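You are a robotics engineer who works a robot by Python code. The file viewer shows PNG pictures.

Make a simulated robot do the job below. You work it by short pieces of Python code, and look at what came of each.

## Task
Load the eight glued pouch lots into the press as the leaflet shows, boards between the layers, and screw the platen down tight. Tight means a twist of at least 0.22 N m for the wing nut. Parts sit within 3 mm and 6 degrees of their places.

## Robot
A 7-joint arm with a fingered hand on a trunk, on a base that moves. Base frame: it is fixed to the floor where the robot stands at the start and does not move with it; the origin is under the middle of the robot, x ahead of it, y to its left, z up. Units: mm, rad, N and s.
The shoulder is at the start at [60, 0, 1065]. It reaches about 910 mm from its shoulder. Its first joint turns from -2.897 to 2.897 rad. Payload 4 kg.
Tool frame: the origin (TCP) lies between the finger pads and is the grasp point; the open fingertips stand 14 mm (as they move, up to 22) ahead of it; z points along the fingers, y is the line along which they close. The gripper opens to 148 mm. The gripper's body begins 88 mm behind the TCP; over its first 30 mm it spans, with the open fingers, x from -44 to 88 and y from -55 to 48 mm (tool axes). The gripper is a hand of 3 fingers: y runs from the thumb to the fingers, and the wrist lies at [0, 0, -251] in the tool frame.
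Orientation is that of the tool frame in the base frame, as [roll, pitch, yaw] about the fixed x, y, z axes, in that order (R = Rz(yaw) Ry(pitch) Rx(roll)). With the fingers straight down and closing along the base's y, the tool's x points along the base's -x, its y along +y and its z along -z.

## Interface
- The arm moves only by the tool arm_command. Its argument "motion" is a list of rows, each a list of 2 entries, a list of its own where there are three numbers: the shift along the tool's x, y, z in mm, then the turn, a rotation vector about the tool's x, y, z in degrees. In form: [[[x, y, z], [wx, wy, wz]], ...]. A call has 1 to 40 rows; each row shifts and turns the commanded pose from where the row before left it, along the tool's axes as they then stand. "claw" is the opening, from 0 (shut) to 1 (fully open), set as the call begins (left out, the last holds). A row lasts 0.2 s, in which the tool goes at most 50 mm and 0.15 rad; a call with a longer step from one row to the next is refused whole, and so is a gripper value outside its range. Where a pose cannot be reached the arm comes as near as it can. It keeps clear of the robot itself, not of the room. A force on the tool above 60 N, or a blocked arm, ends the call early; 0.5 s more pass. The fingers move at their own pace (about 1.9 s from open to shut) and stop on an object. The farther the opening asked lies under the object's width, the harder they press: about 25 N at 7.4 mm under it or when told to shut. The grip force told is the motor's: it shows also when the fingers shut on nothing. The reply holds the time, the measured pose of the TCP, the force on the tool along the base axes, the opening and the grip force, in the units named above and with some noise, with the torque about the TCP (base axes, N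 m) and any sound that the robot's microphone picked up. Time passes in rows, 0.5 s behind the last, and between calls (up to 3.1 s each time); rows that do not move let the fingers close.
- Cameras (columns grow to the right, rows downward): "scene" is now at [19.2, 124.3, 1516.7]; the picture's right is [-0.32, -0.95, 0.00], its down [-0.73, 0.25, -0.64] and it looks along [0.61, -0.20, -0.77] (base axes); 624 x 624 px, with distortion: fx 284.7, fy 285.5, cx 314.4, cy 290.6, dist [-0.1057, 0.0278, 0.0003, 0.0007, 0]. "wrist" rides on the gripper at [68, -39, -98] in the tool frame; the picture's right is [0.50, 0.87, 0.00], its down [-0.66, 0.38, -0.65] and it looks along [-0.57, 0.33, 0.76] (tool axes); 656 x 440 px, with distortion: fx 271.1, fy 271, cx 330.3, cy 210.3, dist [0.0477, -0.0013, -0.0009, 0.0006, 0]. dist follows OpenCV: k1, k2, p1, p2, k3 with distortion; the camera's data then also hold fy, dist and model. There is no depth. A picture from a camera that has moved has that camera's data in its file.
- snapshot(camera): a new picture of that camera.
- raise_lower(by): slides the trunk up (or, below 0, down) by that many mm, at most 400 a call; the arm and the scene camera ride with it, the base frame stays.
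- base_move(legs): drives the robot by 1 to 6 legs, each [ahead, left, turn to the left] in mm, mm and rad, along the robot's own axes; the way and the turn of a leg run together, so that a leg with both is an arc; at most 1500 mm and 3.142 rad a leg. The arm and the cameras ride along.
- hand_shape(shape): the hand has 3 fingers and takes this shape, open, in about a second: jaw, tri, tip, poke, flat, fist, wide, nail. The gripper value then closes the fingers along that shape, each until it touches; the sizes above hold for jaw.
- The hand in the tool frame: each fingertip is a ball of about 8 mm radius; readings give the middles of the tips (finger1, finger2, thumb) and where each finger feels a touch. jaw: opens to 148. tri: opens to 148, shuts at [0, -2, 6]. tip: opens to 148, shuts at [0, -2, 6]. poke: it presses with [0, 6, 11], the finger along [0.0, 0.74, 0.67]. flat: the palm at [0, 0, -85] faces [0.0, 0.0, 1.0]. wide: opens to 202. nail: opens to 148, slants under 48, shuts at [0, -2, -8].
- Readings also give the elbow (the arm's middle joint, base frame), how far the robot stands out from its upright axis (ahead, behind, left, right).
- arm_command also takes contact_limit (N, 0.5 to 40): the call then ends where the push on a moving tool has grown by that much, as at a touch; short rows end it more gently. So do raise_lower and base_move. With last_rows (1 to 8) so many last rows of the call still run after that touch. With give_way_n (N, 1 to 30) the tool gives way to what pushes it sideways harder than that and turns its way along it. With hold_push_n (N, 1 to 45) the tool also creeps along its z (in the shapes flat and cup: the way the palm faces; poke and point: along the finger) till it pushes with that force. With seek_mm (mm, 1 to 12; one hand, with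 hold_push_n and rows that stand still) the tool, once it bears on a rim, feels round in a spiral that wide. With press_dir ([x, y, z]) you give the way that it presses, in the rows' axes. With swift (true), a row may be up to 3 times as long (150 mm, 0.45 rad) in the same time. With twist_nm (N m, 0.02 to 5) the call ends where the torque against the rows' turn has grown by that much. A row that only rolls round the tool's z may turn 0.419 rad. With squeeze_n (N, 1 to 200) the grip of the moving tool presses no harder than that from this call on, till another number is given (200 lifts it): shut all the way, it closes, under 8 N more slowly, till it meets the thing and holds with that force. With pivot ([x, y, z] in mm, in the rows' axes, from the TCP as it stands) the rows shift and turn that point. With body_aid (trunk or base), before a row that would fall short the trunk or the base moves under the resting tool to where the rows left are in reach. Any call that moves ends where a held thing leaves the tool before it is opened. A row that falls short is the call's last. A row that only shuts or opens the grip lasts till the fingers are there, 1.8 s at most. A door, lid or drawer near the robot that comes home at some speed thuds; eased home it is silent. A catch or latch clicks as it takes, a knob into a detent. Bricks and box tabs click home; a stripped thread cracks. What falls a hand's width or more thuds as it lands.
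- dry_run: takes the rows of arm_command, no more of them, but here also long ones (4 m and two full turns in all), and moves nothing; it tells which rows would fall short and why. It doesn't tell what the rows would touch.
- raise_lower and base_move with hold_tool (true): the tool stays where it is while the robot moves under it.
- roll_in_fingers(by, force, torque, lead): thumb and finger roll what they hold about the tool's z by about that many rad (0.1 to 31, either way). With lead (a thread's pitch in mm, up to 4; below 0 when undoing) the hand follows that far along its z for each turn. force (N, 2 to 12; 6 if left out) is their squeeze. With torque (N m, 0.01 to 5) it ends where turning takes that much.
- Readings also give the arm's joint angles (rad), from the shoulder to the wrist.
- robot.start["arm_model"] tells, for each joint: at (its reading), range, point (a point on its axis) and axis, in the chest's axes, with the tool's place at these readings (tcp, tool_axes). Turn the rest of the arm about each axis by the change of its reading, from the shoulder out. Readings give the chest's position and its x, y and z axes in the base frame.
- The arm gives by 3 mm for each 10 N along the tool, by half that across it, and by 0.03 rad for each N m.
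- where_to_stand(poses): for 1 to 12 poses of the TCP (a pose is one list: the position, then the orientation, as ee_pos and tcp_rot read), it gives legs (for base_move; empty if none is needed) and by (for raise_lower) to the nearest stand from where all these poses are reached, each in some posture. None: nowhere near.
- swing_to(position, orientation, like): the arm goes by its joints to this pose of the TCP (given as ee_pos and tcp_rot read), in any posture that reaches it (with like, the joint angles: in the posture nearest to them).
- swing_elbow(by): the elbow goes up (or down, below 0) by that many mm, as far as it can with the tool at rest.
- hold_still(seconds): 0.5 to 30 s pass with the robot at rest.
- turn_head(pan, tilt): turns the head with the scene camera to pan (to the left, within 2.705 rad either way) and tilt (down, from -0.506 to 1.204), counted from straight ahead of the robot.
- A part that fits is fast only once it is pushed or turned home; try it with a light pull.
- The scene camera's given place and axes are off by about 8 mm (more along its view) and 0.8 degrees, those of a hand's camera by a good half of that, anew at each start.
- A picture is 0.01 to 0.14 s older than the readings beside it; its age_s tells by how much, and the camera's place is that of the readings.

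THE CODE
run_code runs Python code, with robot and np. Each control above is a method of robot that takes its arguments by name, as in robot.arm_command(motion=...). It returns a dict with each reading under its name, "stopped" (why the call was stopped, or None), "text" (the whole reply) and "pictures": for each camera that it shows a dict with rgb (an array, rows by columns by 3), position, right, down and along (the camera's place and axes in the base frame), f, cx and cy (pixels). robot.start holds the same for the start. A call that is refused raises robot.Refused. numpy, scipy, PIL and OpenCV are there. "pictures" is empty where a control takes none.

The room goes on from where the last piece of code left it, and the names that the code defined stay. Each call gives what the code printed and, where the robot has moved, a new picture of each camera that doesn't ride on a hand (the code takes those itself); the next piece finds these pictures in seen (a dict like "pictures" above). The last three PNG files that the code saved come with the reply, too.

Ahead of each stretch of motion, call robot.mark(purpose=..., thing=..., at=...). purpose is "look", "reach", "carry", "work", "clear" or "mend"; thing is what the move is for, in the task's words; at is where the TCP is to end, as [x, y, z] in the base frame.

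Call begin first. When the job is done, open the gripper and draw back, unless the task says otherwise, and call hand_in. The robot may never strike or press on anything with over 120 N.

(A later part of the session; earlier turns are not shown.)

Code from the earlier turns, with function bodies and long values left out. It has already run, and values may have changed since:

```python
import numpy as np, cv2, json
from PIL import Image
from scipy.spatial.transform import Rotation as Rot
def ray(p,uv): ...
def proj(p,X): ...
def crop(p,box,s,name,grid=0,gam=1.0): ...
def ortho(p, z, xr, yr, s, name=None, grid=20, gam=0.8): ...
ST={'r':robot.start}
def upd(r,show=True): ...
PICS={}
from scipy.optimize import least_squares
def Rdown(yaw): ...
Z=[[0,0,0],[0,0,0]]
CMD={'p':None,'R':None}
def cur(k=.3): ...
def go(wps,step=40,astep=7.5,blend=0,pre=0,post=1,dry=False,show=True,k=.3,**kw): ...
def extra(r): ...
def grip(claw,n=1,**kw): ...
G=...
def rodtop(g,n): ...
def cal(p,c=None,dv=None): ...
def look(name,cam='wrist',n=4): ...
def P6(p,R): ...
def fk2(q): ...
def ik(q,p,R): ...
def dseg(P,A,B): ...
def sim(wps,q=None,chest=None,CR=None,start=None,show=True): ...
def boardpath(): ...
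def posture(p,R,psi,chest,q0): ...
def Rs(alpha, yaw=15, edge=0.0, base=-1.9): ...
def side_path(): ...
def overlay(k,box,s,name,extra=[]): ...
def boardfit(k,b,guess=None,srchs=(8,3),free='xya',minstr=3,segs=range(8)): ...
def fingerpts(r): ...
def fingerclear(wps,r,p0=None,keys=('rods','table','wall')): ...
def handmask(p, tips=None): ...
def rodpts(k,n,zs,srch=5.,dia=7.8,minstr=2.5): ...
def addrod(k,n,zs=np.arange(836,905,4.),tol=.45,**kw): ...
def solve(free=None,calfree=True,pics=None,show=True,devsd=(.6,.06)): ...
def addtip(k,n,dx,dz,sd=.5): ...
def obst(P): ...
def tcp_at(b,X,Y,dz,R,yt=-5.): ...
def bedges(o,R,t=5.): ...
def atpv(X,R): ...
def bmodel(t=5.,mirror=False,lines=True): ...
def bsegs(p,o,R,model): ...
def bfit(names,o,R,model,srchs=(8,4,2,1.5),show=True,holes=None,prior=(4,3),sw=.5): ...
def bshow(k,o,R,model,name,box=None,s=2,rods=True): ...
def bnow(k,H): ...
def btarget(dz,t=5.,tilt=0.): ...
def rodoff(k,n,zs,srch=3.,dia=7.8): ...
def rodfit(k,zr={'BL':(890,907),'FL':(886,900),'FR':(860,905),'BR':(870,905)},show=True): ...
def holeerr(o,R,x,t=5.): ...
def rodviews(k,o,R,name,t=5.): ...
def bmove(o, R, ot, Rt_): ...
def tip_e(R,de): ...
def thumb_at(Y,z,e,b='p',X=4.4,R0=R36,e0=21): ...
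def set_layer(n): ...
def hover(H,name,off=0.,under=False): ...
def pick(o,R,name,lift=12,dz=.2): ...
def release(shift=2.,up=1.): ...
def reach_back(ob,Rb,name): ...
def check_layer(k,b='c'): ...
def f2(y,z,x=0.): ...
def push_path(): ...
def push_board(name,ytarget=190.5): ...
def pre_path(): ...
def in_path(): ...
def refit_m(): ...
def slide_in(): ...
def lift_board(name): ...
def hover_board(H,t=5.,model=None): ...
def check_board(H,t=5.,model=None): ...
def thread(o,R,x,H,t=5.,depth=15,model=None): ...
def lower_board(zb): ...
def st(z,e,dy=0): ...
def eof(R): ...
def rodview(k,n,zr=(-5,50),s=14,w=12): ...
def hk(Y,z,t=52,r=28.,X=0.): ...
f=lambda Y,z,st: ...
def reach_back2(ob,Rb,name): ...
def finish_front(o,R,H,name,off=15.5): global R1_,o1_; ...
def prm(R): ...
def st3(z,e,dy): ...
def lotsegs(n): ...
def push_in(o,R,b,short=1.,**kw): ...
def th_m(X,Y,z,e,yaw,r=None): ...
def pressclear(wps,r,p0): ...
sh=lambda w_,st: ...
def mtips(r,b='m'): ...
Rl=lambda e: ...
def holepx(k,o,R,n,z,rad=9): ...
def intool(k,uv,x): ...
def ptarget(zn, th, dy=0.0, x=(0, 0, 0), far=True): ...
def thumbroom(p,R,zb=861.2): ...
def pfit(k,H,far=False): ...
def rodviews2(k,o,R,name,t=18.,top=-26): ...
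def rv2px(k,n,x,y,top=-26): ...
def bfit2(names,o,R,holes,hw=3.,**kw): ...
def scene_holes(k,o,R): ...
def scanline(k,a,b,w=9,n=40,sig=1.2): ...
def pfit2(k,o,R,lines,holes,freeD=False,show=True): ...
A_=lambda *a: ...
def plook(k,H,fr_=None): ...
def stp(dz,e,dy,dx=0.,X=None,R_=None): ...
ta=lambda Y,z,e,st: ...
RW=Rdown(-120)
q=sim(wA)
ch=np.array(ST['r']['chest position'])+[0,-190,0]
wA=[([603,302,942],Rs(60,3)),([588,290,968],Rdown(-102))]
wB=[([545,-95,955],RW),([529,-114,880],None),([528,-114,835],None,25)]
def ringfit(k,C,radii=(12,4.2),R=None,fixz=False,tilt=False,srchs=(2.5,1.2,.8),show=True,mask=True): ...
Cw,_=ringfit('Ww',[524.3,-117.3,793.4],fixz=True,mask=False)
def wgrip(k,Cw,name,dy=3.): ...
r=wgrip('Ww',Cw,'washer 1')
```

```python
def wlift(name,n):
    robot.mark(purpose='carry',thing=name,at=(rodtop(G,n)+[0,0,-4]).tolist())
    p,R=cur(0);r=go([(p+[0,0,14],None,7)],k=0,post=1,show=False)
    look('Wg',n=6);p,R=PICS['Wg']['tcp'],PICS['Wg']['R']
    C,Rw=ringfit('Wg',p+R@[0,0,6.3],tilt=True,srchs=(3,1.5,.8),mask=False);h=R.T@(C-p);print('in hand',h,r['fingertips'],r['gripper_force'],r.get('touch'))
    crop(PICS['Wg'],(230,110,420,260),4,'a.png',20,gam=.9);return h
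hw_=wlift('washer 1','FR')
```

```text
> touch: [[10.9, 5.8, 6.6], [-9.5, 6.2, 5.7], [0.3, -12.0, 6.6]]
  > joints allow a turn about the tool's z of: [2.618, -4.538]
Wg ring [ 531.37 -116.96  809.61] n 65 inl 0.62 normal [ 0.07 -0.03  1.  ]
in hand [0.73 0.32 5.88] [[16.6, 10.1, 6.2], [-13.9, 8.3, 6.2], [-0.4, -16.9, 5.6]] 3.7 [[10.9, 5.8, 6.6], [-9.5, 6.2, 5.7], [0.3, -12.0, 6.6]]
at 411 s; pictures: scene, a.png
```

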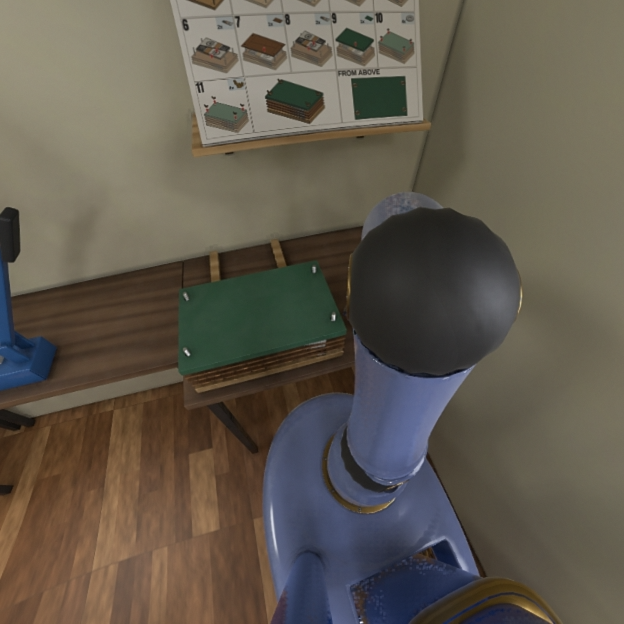

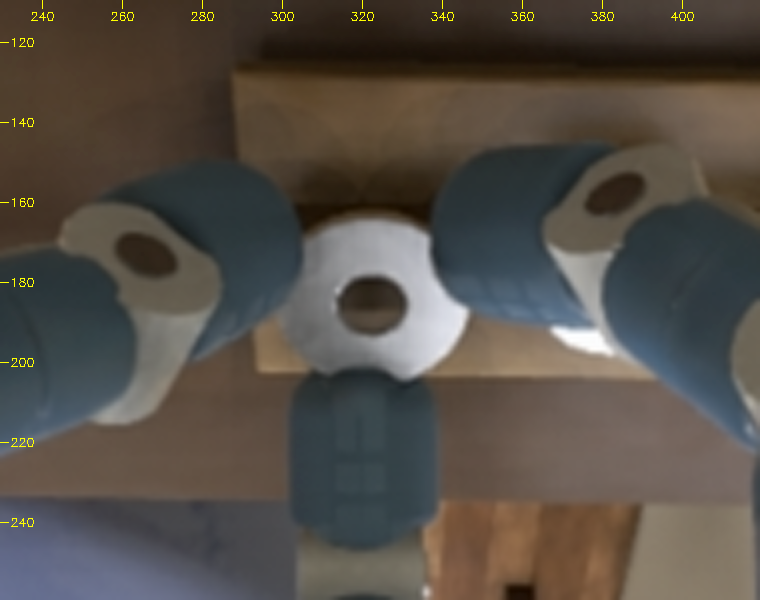

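```python
def above(n,h,hv,R=None):
    R=RW if R is None else R;return rodtop(G,n)+[0,0,h+2]-R@hv
p,R=cur(0);P=above('FR',24,hw_)
wps=[([p[0]-2,p[1]+3,900],None),([p[0]-3,p[1]+22,940],None),(P+[0,-10,3],None),(P,None)]
print(fingerclear(wps,17,keys=('rods',)))
r=go(wps,step=30,blend=1,post=3,k=0)
look('Wa',n=8);crop(PICS['Wa'],(220,60,430,260),5,'w.png',20,gam=.7)
```

```text
[(40, 'rods'), (42, 'rods'), (16, 'rods'), (17, 'rods')]
pos [ 530.7 -113.2  872.4] rpy [3.141, -0.007, -0.523] F [0.0, 0.2, -0.1] T [-0.05, -0.04, 0.03] w 4.4 g 0.1 stop stopped in row 4: the held thing left the tool; the commanded pose is now the measured one
  true [ 531.21 -113.19  873.  ] err [  7.94 -87.89 -70.05] [-0.34 -0.29  0.04] rows 11
  > joints allow a turn about the tool's z of: [2.618, -4.538]
  > stopped in row 4: the held thing left the tool; the commanded pose is now the measured one
at 412 s; pictures: scene, w.png
```

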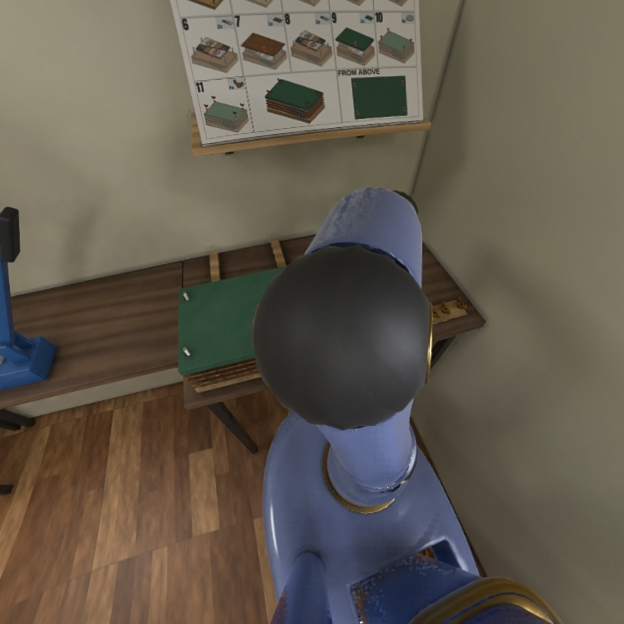

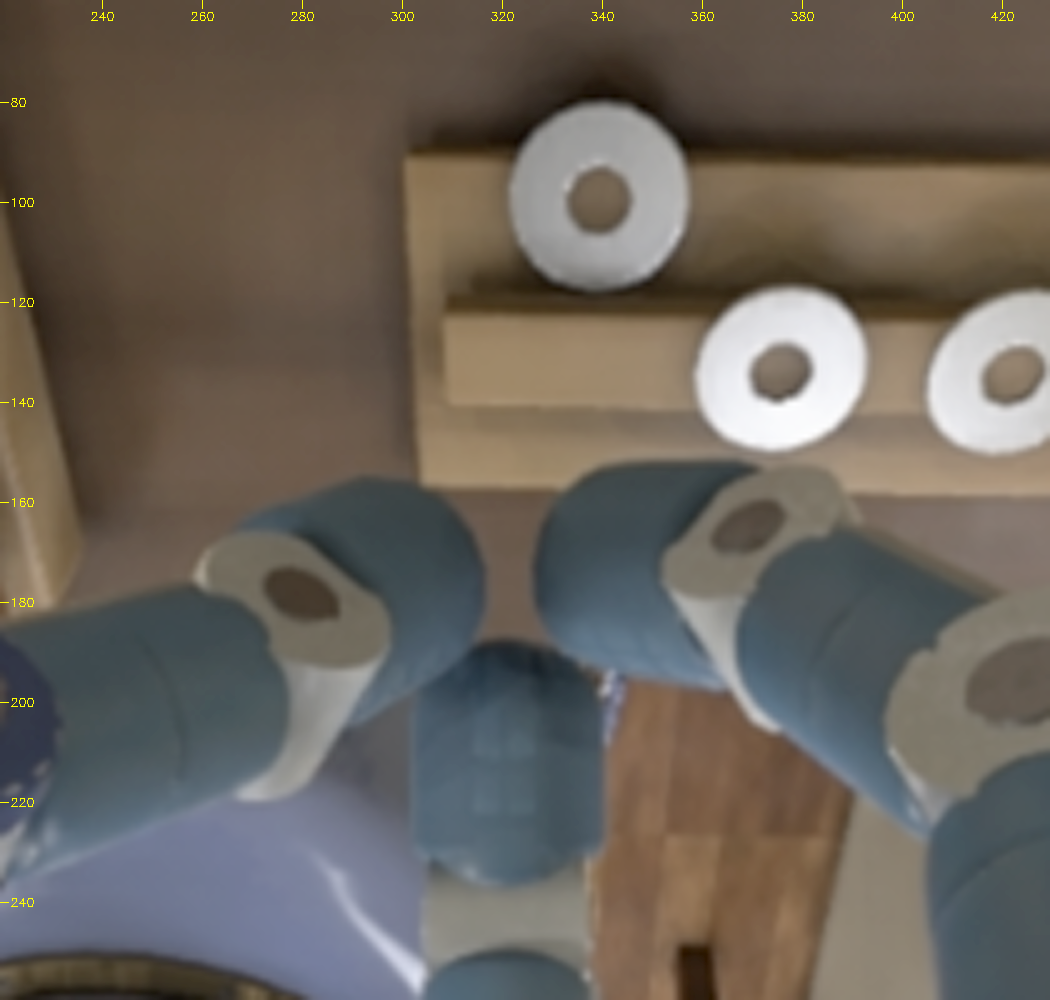

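```python
robot.mark(purpose='mend',thing='washer 1: take it up again with the nail pinch',at=[543,-124,792])
Cf,Rf_=ringfit('Wa',[543,-124,787],tilt=True,srchs=(4,2,1),mask=False)
C2,_=ringfit('Wa',[523,-150,793.4],srchs=(3,1.5,1),mask=False);C3,_=ringfit('Wa',[522,-184,793.4],srchs=(3,1.5,1),mask=False)
p,R=cur();r=go([([540,-143,862],RW)],post=0)
r=upd(robot.hand_shape(shape='nail'));print(r['text'])
look('Wn',n=4);crop(PICS['Wn'],(0,0,656,440),1.5,'w.png',20,gam=.8)
```

```text
Wa ring [ 546.25 -124.59  788.76] n 90 inl 0.72 normal [-0.01  0.02  1.  ]
Wa ring [ 524.27 -150.46  794.43] n 90 inl 0.56 normal [0. 0. 1.]
Wa ring [ 523.11 -183.62  794.24] n 90 inl 0.58 normal [0. 0. 1.]
pos [ 537.7 -141.9  860.1] rpy [-3.142, 0.001, -0.524] F [0.3, -0.6, -0.3] T [0.01, 0.0, 0.02] w 0.0 g 4.5 stop None
  true [ 538.67 -142.71  859.65] err [-1.33  0.29 -2.35] [-0.08 -0.03  0.02] rows 1
  > joints allow a turn about the tool's z of: [2.618, -4.538]
pos [ 537.8 -142.   860.1] rpy [-3.14, 0.001, -0.524] F [-0.6, 0.6, 0.8] T [-0.01, 0.0, 0.03] w 140.7 g 0.1 stop None
clock: 414.0
ee_pos: [537.8, -142.0, 860.1]
tcp_rot: [-3.14, 0.001, -0.524]
wrist_force: [-0.6, 0.6, 0.8]
wrist_torque: [-0.01, 0.0, 0.03]
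width: 140.7
gripper_force: 0.1
shape: nail
fingertips: [[67.6, 38.7, 8.2], [-67.5, 39.6, 8.1], [0.2, -76.9, 7.6]]
joint angles: [-1.536, 0.148, -2.101, 2.208, 0.152, 1.012, 1.443]
elbow: [301.0, 32.0, 1250.2]
trunk travel left (down, up): [-351.0, 239.0]
robot x, y, heading: [204.9, 1.4, -0.004]
stands out: [439.0, 323.0, 317.0, 264.0]
chest position: [209.8, 1.7, 915.2]
chest axes: [[1.0, -0.0002, 0.0], [0.0002, 1.0, 0.0], [0.0, 0.0, 1.0]]
head pan, tilt: [-0.325, 0.876]
at 414 s; pictures: scene, w.png
```

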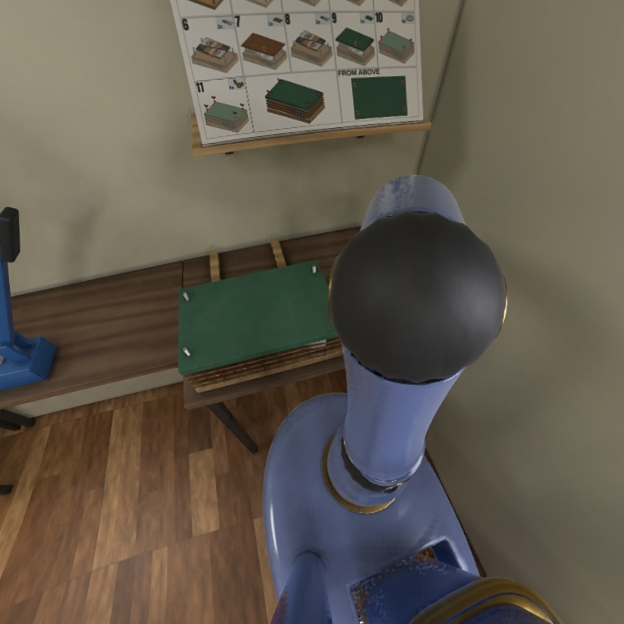

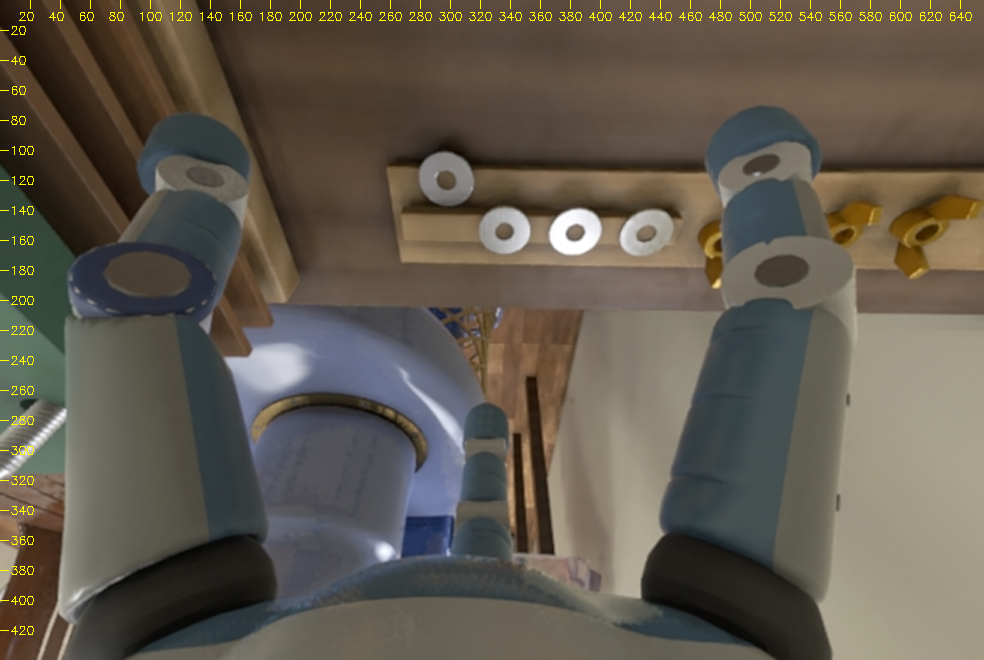

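```python
r=go([([541,-140,850],RW,4),([547,-124.5,822],RW,8)],post=2,claw=.25);print(r['fingertips'])
look('Wn',n=8);crop(PICS['Wn'],(120,60,520,330),3.2,'w.png',20,gam=.7)
Cf,_=ringfit('Wn',[545.5,-124.6,788],mask=False)
```

```text
pos [ 545.6 -122.8  821.5] rpy [-3.142, 0.001, -0.524] F [-0.2, -0.5, 0.0] T [0.05, -0.01, 0.02] w 37.9 g 0.1 stop None
  true [ 545.64 -121.94  822.22] err [-1.36  2.56  0.22] [-0.05 -0.13 -0.08] rows 10
  > mean force: [0.08, -0.09, -0.11]
  > joints allow a turn about the tool's z of: [2.618, -4.538]
[[22.3, 13.5, -7.7], [-21.6, 12.8, -8.3], [0.2, -31.5, -6.4]]
Wn ring [ 544.32 -123.66  787.19] n 90 inl 0.67 normal [0. 0. 1.]
at 417 s; pictures: scene, w.png
```

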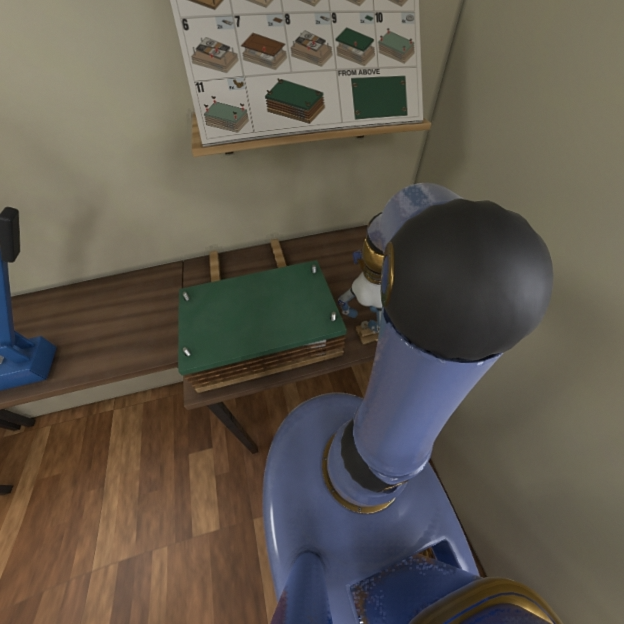

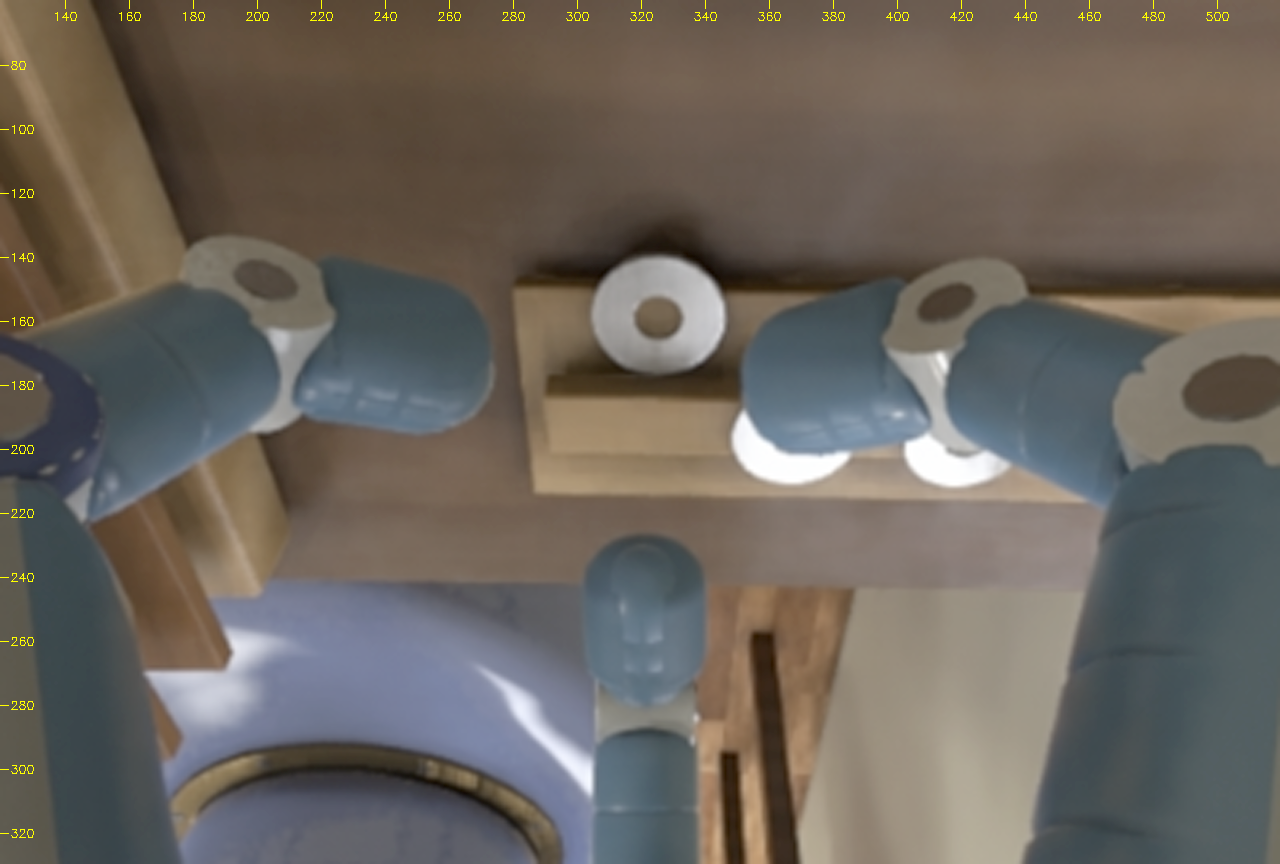

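```python
RN=Rdown(-92);NC=np.array([0,-3.,0])
robot.mark(purpose='reach',thing='washer 2',at=[523.4,-153,794])
r=go([(np.array([523.4,-150.1,812])-RN@NC,RN)],step=14,post=2);print(r['fingertips'])
look('Wn',n=8);crop(PICS['Wn'],(170,80,470,300),4,'w.png',20,gam=.7)
Cw,_=ringfit('Wn',[523.4,-150.1,793.6],mask=False)
```

```text
pos [ 522.7 -153.4  811.5] rpy [3.139, 0.0, -0.037] F [0.2, -0.9, 0.2] T [0.02, 0.02, 0.01] w 37.0 g 0.0 stop None
  true [ 522.73 -153.65  811.55] err [-0.56 -0.55 -0.45] [-0.19 -0.06 -0.23] rows 6
  > mean force: [-0.43, -0.22, 0.17]
  > joints allow a turn about the tool's z of: [3.142, -4.014]
[[22.9, 12.7, -8.6], [-22.7, 13.2, -8.4], [0.1, -26.8, -7.5]]
Wn ring [ 523.77 -151.63  794.57] n 85 inl 0.62 normal [0. 0. 1.]
at 418 s; pictures: scene, w.png
```

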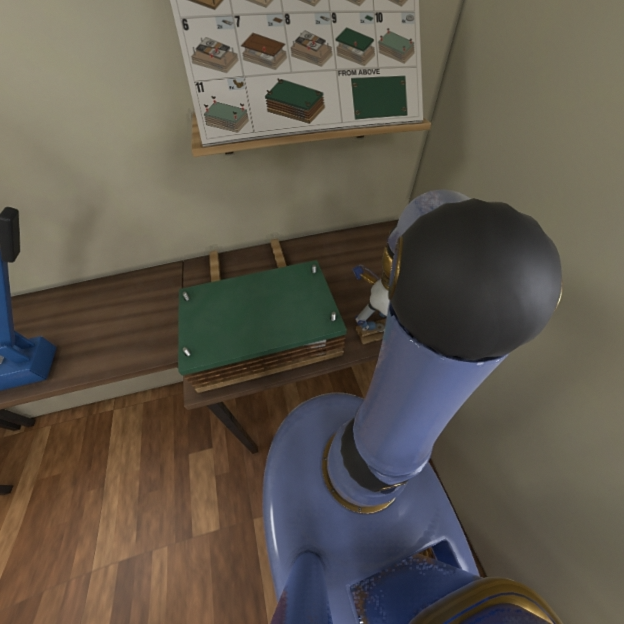

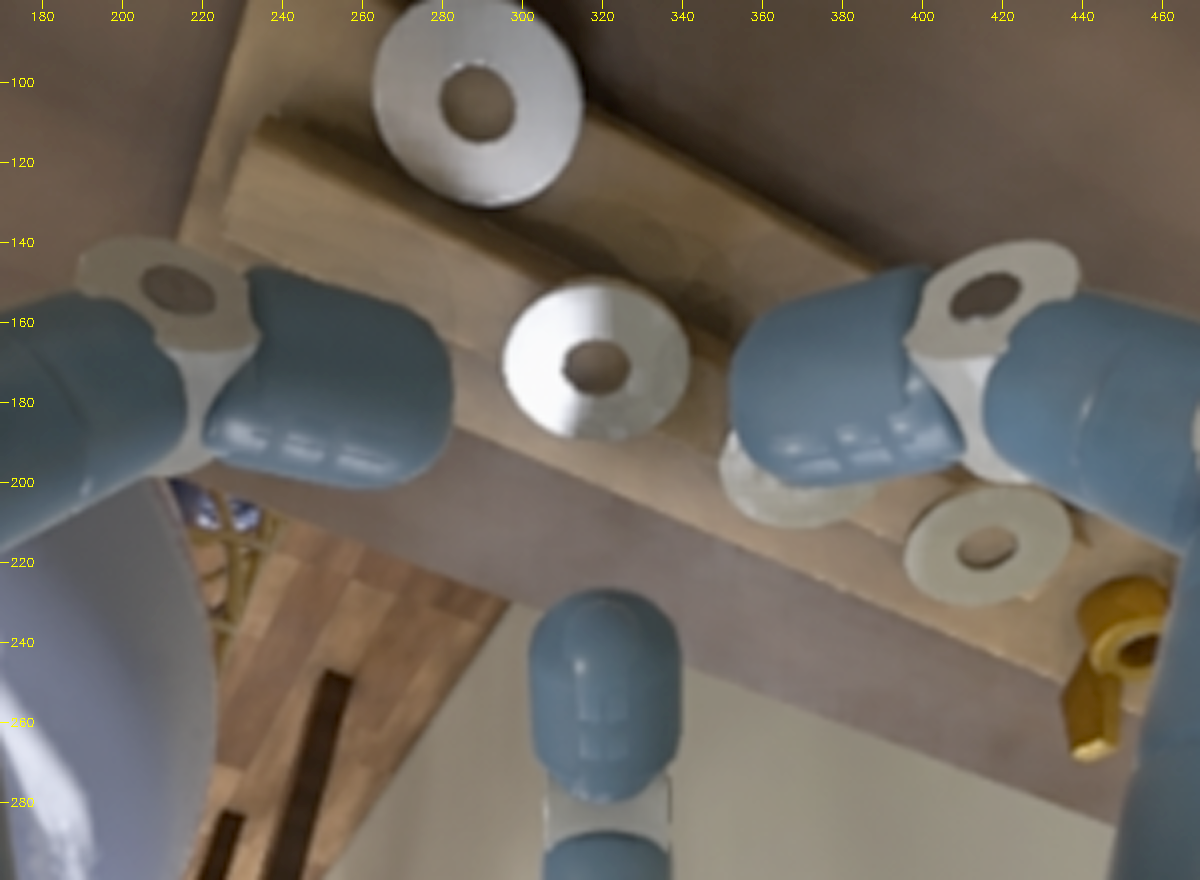

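```python
def ngrip(k,Cw,dxy=(0,0)):
    off=CMD['p']-PICS[k]['tcp'];P=np.array([Cw[0]+dxy[0],Cw[1]+dxy[1],Cw[2]+3.])+off
    r=go([(P+[0,0,5],None,7),(P,None,5)],k=0,post=0,contact_limit=3,show=False)
    r=upd(robot.arm_command(motion=[Z]*5,hold_push_n=3));CMD['p']=None;print(r['fingertips']);extra(r)
    return r
r=ngrip('Wn',Cw)
look('Wg',n=6);crop(PICS['Wg'],(170,80,470,300),4,'w.png',20,gam=.7);C,_=ringfit('Wg',Cw,mask=False);print(PICS['Wg']['R'].T@(C-PICS['Wg']['tcp']))
```

```text
> joints allow a turn about the tool's z of: [1.92, -5.236]
pos [ 524.7 -152.7  794.9] rpy [3.139, 0.0, -0.039] F [0.1, 0.6, 1.0] T [-0.02, 0.01, -0.02] w 37.0 g 0.0 stop None
[[22.9, 12.7, -8.6], [-22.7, 13.2, -8.4], [0.1, -26.8, -7.5]]
  > mean force: [-0.06, 0.09, -0.1]
  > joints allow a turn about the tool's z of: [1.745, -5.236]
Wg ring [ 521.68 -150.83  793.85] n 89 inl 0.62 normal [0. 0. 1.]
[-1.19  0.28 -0.16]
at 420 s; pictures: scene, w.png
```

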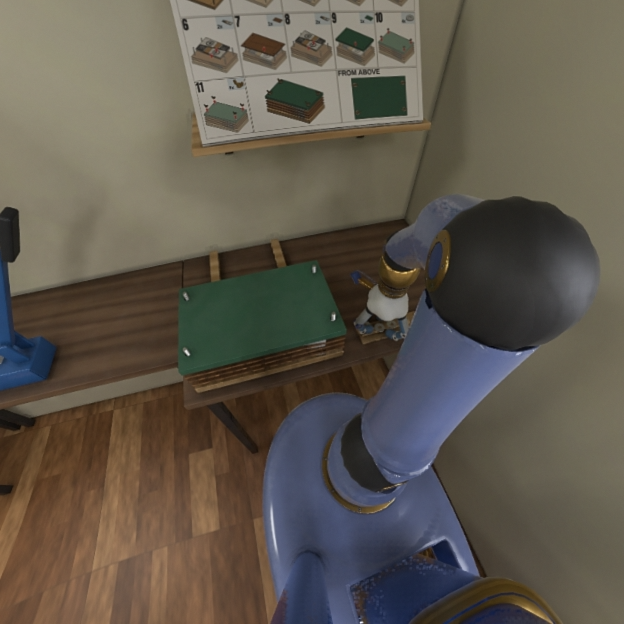

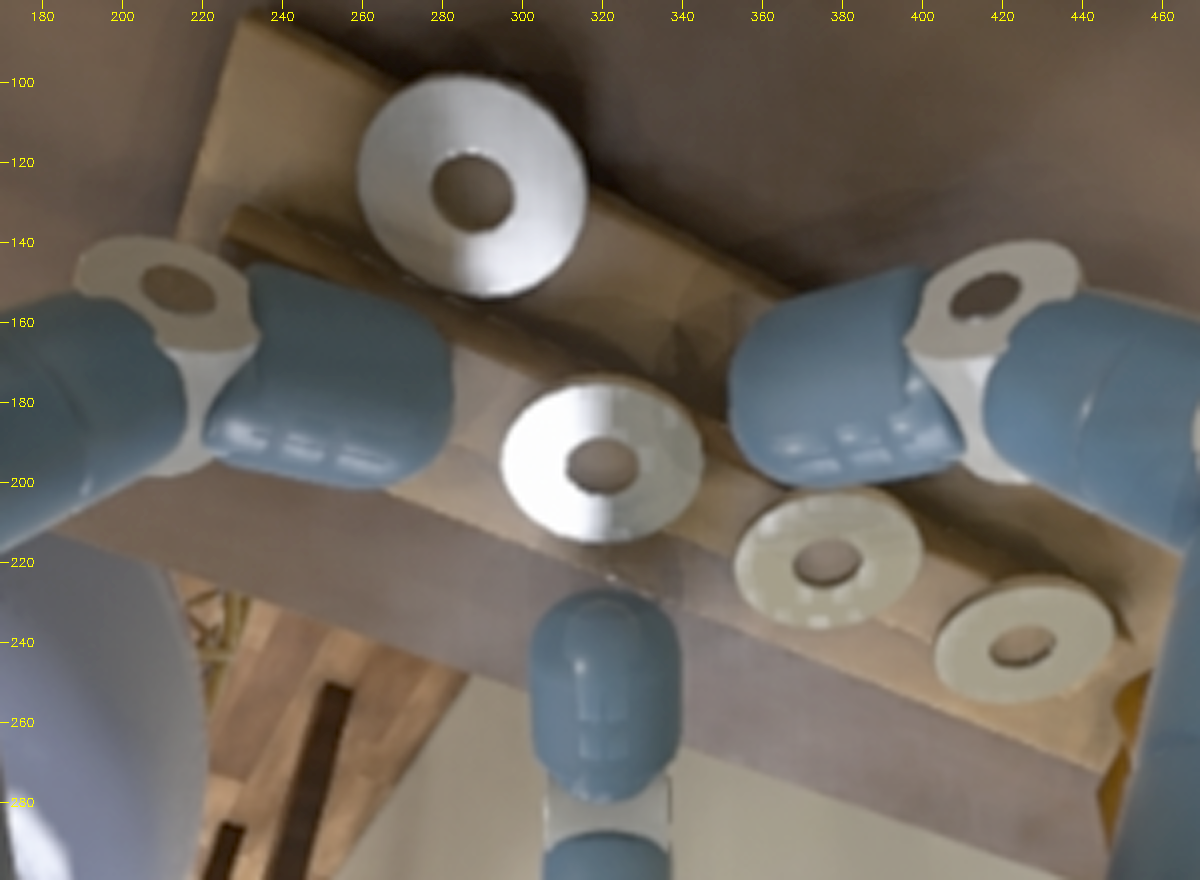

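```python
r=upd(robot.arm_command(motion=[Z]*8,hold_push_n=3));CMD['p']=None;print(r['fingertips']);extra(r)
look('Wg',n=6);crop(PICS['Wg'],(170,80,470,300),4,'w.png',20,gam=.7);C,_=ringfit('Wg',Cw,mask=False);print(PICS['Wg']['R'].T@(C-PICS['Wg']['tcp']),r['elbow'])
```

```text
pos [ 525.  -151.3  791.9] rpy [3.14, 0.0, -0.039] F [-0.6, 0.2, 3.5] T [0.09, -0.01, 0.03] w 37.0 g 0.1 stop None
[[22.9, 12.7, -8.6], [-22.7, 13.2, -8.4], [-0.1, -26.9, -7.6]]
  > mean force: [0.06, 0.53, 2.21]
  > touch: [-, -, [-0.4, -26.2, -0.5]]
  > joints allow a turn about the tool's z of: [1.745, -5.236]
Wg ring [ 522.43 -152.02  794.94] n 90 inl 0.55 normal [0. 0. 1.]
[-0.97  0.69 -1.99] [296.1, -39.3, 1250.9]
at 422 s; pictures: scene, w.png
```

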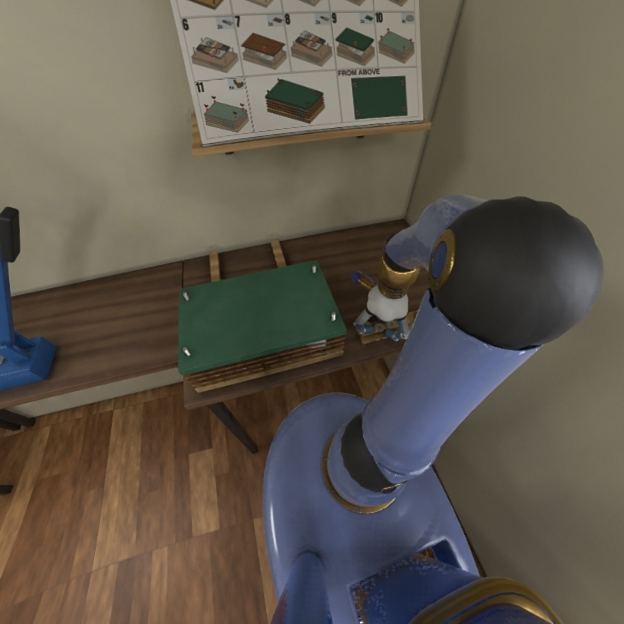

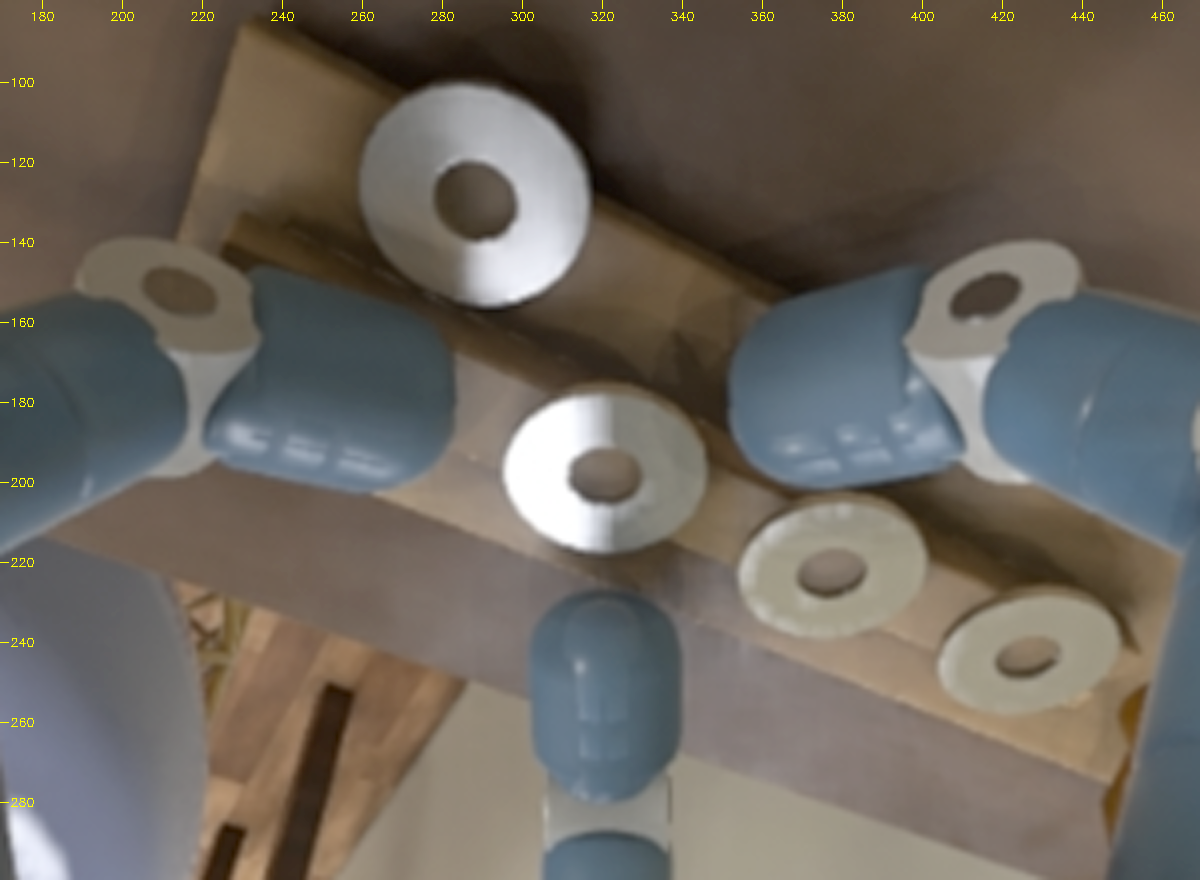

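```python
r=upd(robot.arm_command(motion=[Z]*6,hold_push_n=3,claw=0,squeeze_n=5));CMD['p']=None;print(r['fingertips']);extra(r)
look('Wg',n=6);crop(PICS['Wg'],(220,110,420,270),5.5,'w.png',20,gam=.7)
```

```text
pos [ 525.  -151.6  791.7] rpy [3.139, 0.0, -0.039] F [-0.9, 0.4, 4.6] T [-0.02, 0.0, -0.02] w 17.1 g 5.1 stop None
[[14.0, 6.6, -7.6], [-14.3, 7.4, -8.4], [-0.2, -16.9, -9.4]]
  > mean force: [-0.24, -0.28, 2.91]
  > touch: [[9.8, 6.5, -1.7], [-9.9, 6.3, -2.6], [-0.1, -13.0, -2.2]]
  > joints allow a turn about the tool's z of: [1.745, -5.236]
at 425 s; pictures: scene, w.png
```

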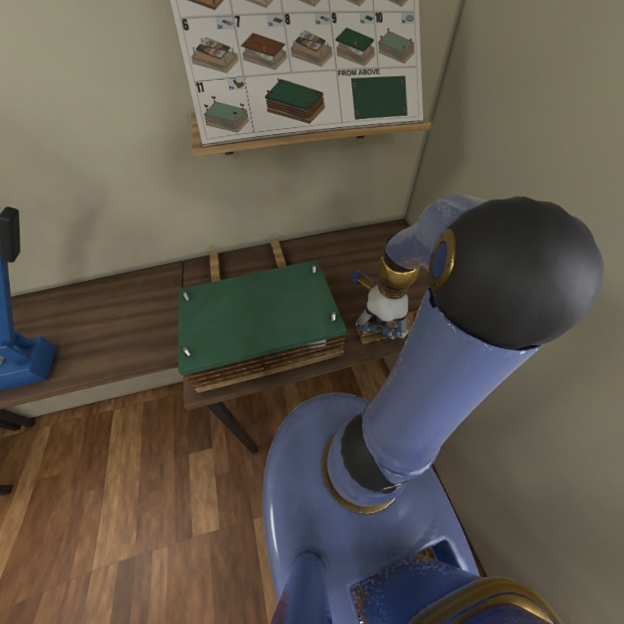

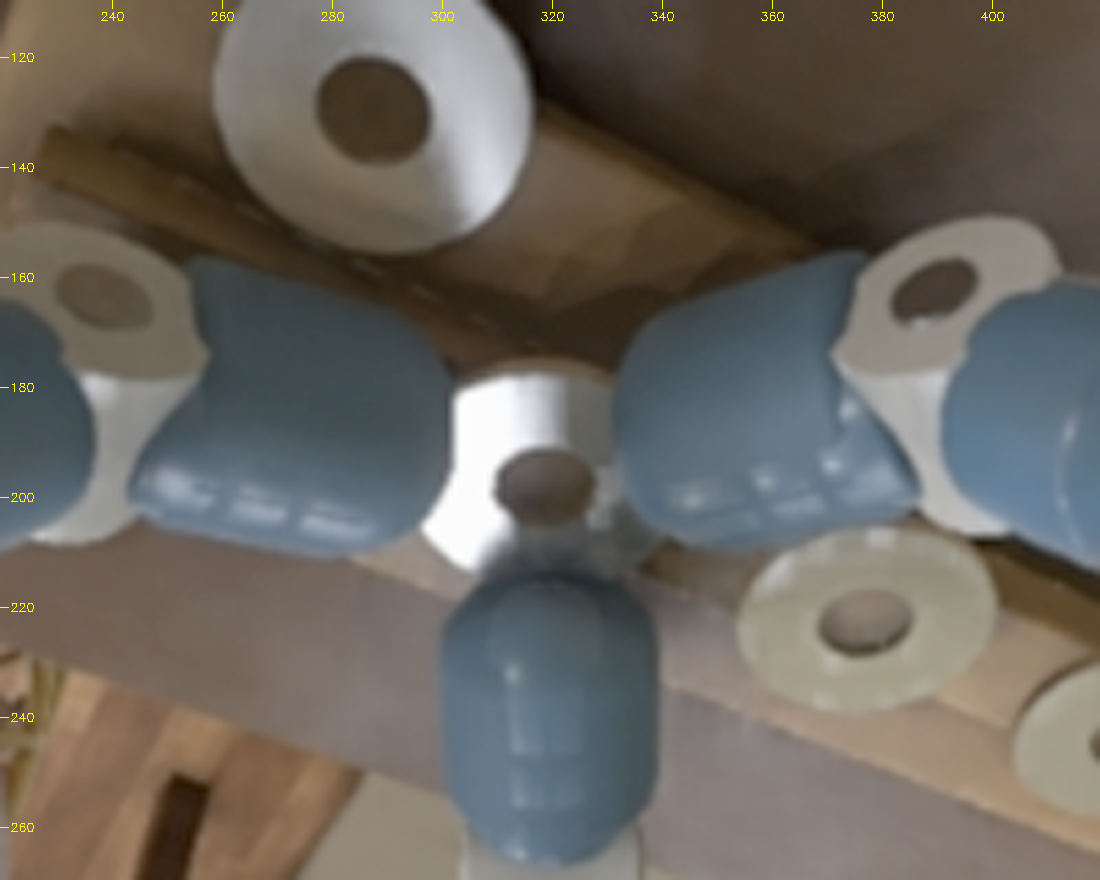

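```python
robot.mark(purpose='carry',thing='washer 2',at=(rodtop(G,'FR')+[0,0,-17]).tolist())
p,R=cur(0);r=go([(p+[0,0,16],None,8)],k=0,post=2);print(r['fingertips'])
look('Wg',n=6);crop(PICS['Wg'],(220,110,420,270),5.5,'w.png',20,gam=.7)
```

```text
pos [ 524.8 -151.7  807.1] rpy [3.139, 0.0, -0.039] F [0.3, 0.6, -0.1] T [0.01, 0.0, 0.0] w 16.7 g 5.2 stop None
  true [ 524.4  -150.7   806.54] err [ 0.97  0.97 -2.28] [-0.05 -0.17 -0.04] rows 4
  > mean force: [-0.36, 0.15, 0.21]
  > touch: [[9.6, 4.5, -2.6], [-9.7, 4.7, -2.7], [-0.1, -12.8, -1.7]]
  > joints allow a turn about the tool's z of: [1.92, -4.014]
[[14.0, 6.6, -7.6], [-14.3, 7.4, -8.4], [-0.2, -16.9, -9.4]]
at 426 s; pictures: scene, w.png
```

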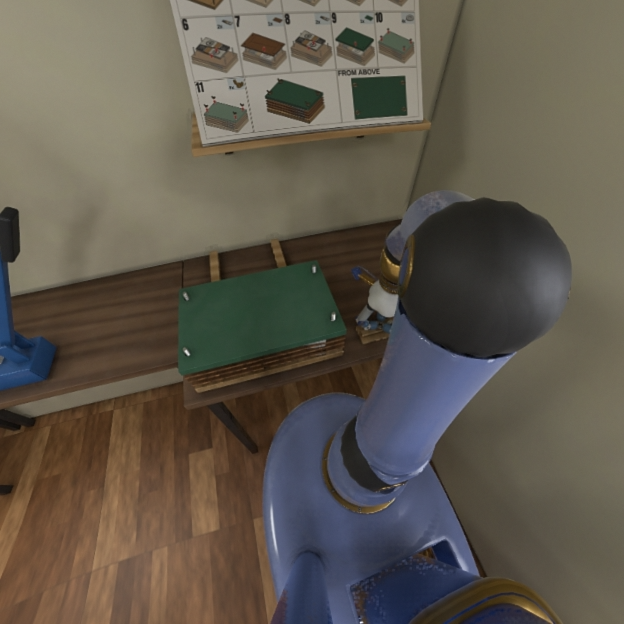

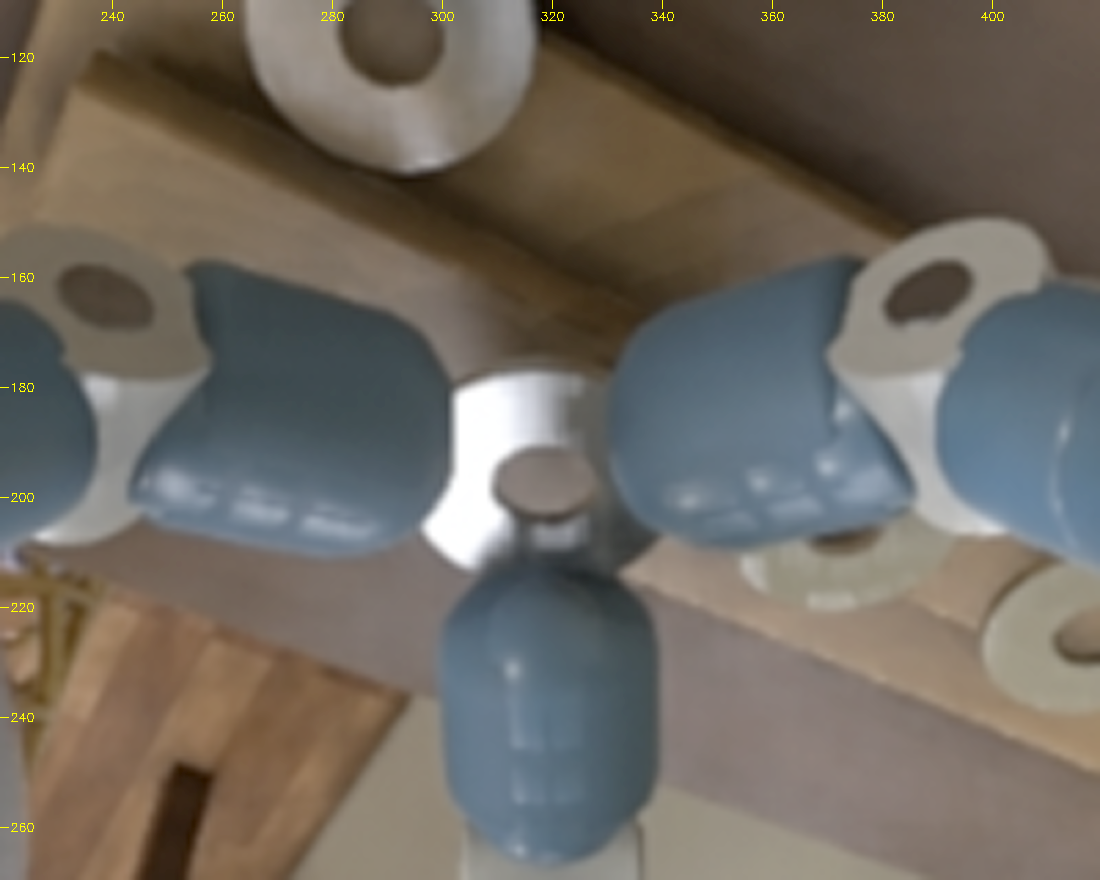

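```python
def winhand(k,h0=(0,-1,-1.8),**kw):
    p,R=PICS[k]['tcp'],PICS[k]['R'];C,Rw=ringfit(k,p+R@np.array(h0),srchs=(2.,1.2,.7),mask=False,show=False,**kw);return R.T@(C-p)
print(winhand('Wg'))
r=upd(robot.hold_still(seconds=3));print(r['fingertips'],r.get('touch'))
look('Wg2',n=6);print(winhand('Wg2'))
Image.fromarray(np.hstack([crop(PICS[k],(270,160,370,240),7,None,20,gam=.7) for k in('Wg','Wg2')])).save('w.png')
```

```text
[-2.06 -0.52 -1.03]
pos [ 524.8 -151.6  807. ] rpy [3.139, 0.0, -0.039] F [-0.7, -0.5, 1.1] T [0.02, 0.02, 0.02] w 16.7 g 4.8 stop None
[[14.0, 6.6, -7.6], [-14.3, 7.4, -8.4], [-0.2, -16.9, -9.4]] [[9.9, 4.9, -2.4], [-9.6, 4.9, -2.6], [-0.3, -12.5, -2.6]]
[-2.02 -0.53 -1.09]
at 429 s; pictures: scene, w.png
```

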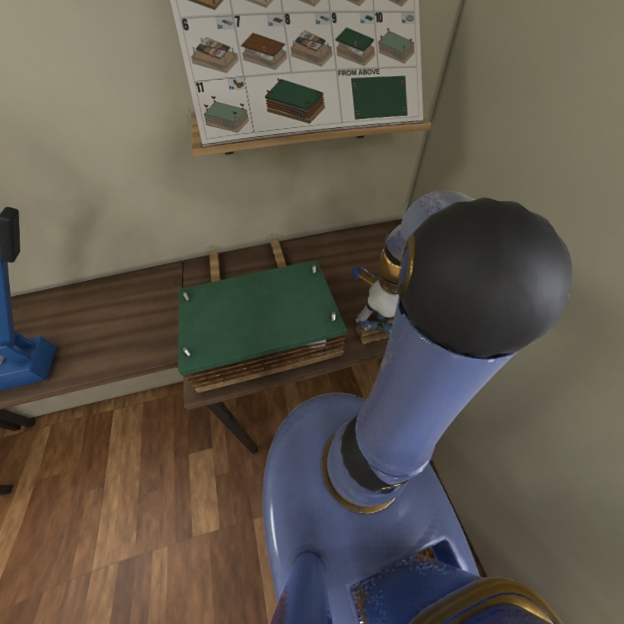

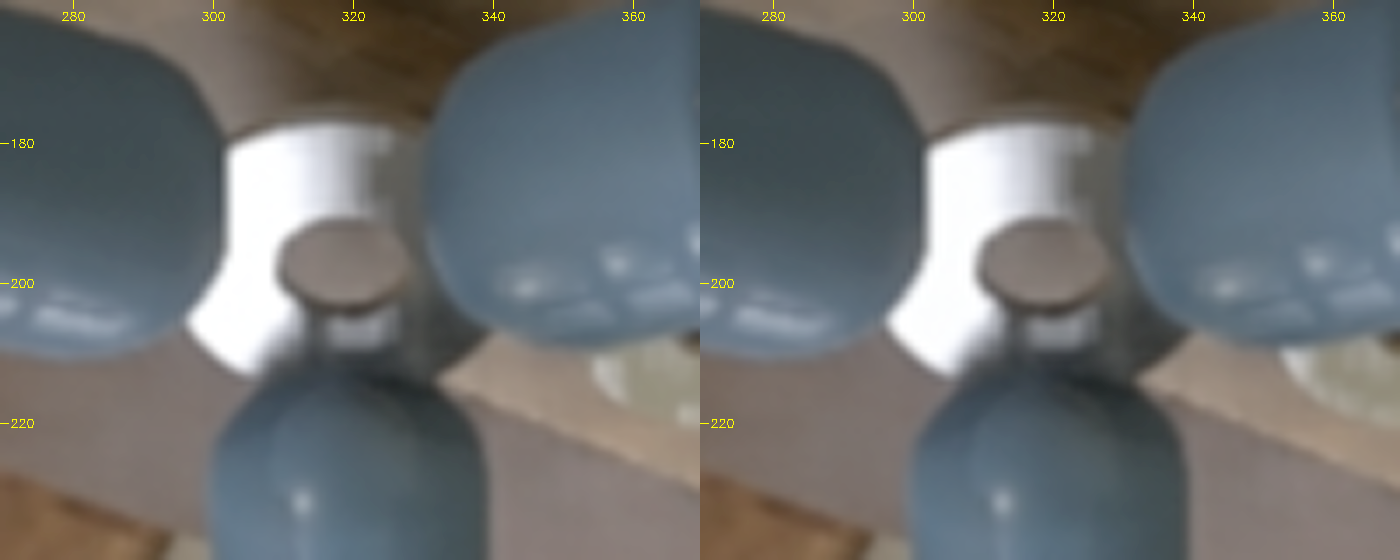

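```python
def toolpt(k,uv,z):
    q=cal(PICS[k]);d=PICS[k]['R'].T@ray(q,np.array([uv],float))[0];c=PICS[k]['R'].T@(q['position']-PICS[k]['tcp']);return c+d*(z-c[2])/d[2]
hw_=toolpt('Wg2',(318.5,197.2),-2.5);print(hw_)
p,R=cur(0);P=above('FR',24,hw_,RN)
wps=[(p+[0,2,30],None,15),([p[0],p[1]+25,905],None),([P[0],P[1]-50,P[2]+3],None),(P,None,18)]
print(fingerclear([(w_[0]+[0,0,14],w_[1]) for w_ in wps],22,keys=('rods',)))
r=go(wps,step=26,blend=1,post=3,k=0)
look('Wa',n=8);overlay('Wa',(230,90,410,260),5.5,'w.png')
```

```text
[-0.34 -1.01 -2.5 ]
Traceback (most recent call last):
  File "code188", line 7, in <module>
    print(fingerclear([(w_[0]+[0,0,14],w_[1]) for w_ in wps],22,keys=('rods',)))
          ~~~~~~~~~~~^^^^^^^^^^^^^^^^^^^^^^^^^^^^^^^^^^^^^^^^^^^^^^^^^^^^^^^^^^
  File "code56", line 12, in fingerclear
    o=obst(pa+(pb-pa)*t+F[:,:3]@(Ra@Rot.from_rotvec(rv*t).as_matrix()).T);m=min(m,min((round(float((o[k]-F[:,3]).min())),k) for k in keys))
               ~~^~~
ValueError: operands could not be broadcast together with shapes (6,) (3,)
at 429 s; pictures: none, as the robot has not moved
```

```python
wps=[(p+[0,2,30],None,15),(np.array([p[0],p[1]+25,905]),None),(np.array([P[0],P[1]-50,P[2]+3]),None),(P,None,18)]
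r=go(wps,step=26,blend=1,post=3,k=0)
look('Wa',n=8);overlay('Wa',(230,90,410,260),5.5,'w.png')
```

```text
pos [523.3 -26.6 934.6] rpy [-3.138, 0.0, -0.039] F [-0.3, -0.7, -0.2] T [0.03, -0.02, 0.01] w 16.1 g 4.8 stop None
  true [524.67 -25.71 933.92] err [ 0.62  1.26 -0.75] [ 0.37  0.03 -0.02] rows 15
  > mean force: [0.08, 0.46, -0.43]
  > touch: [[9.3, 4.9, -0.8], [-10.4, 3.3, -0.7], [-0.3, -13.4, -2.2]]
  > joints allow a turn about the tool's z of: [2.793, -4.189]
at 432 s; pictures: scene, w.png
```

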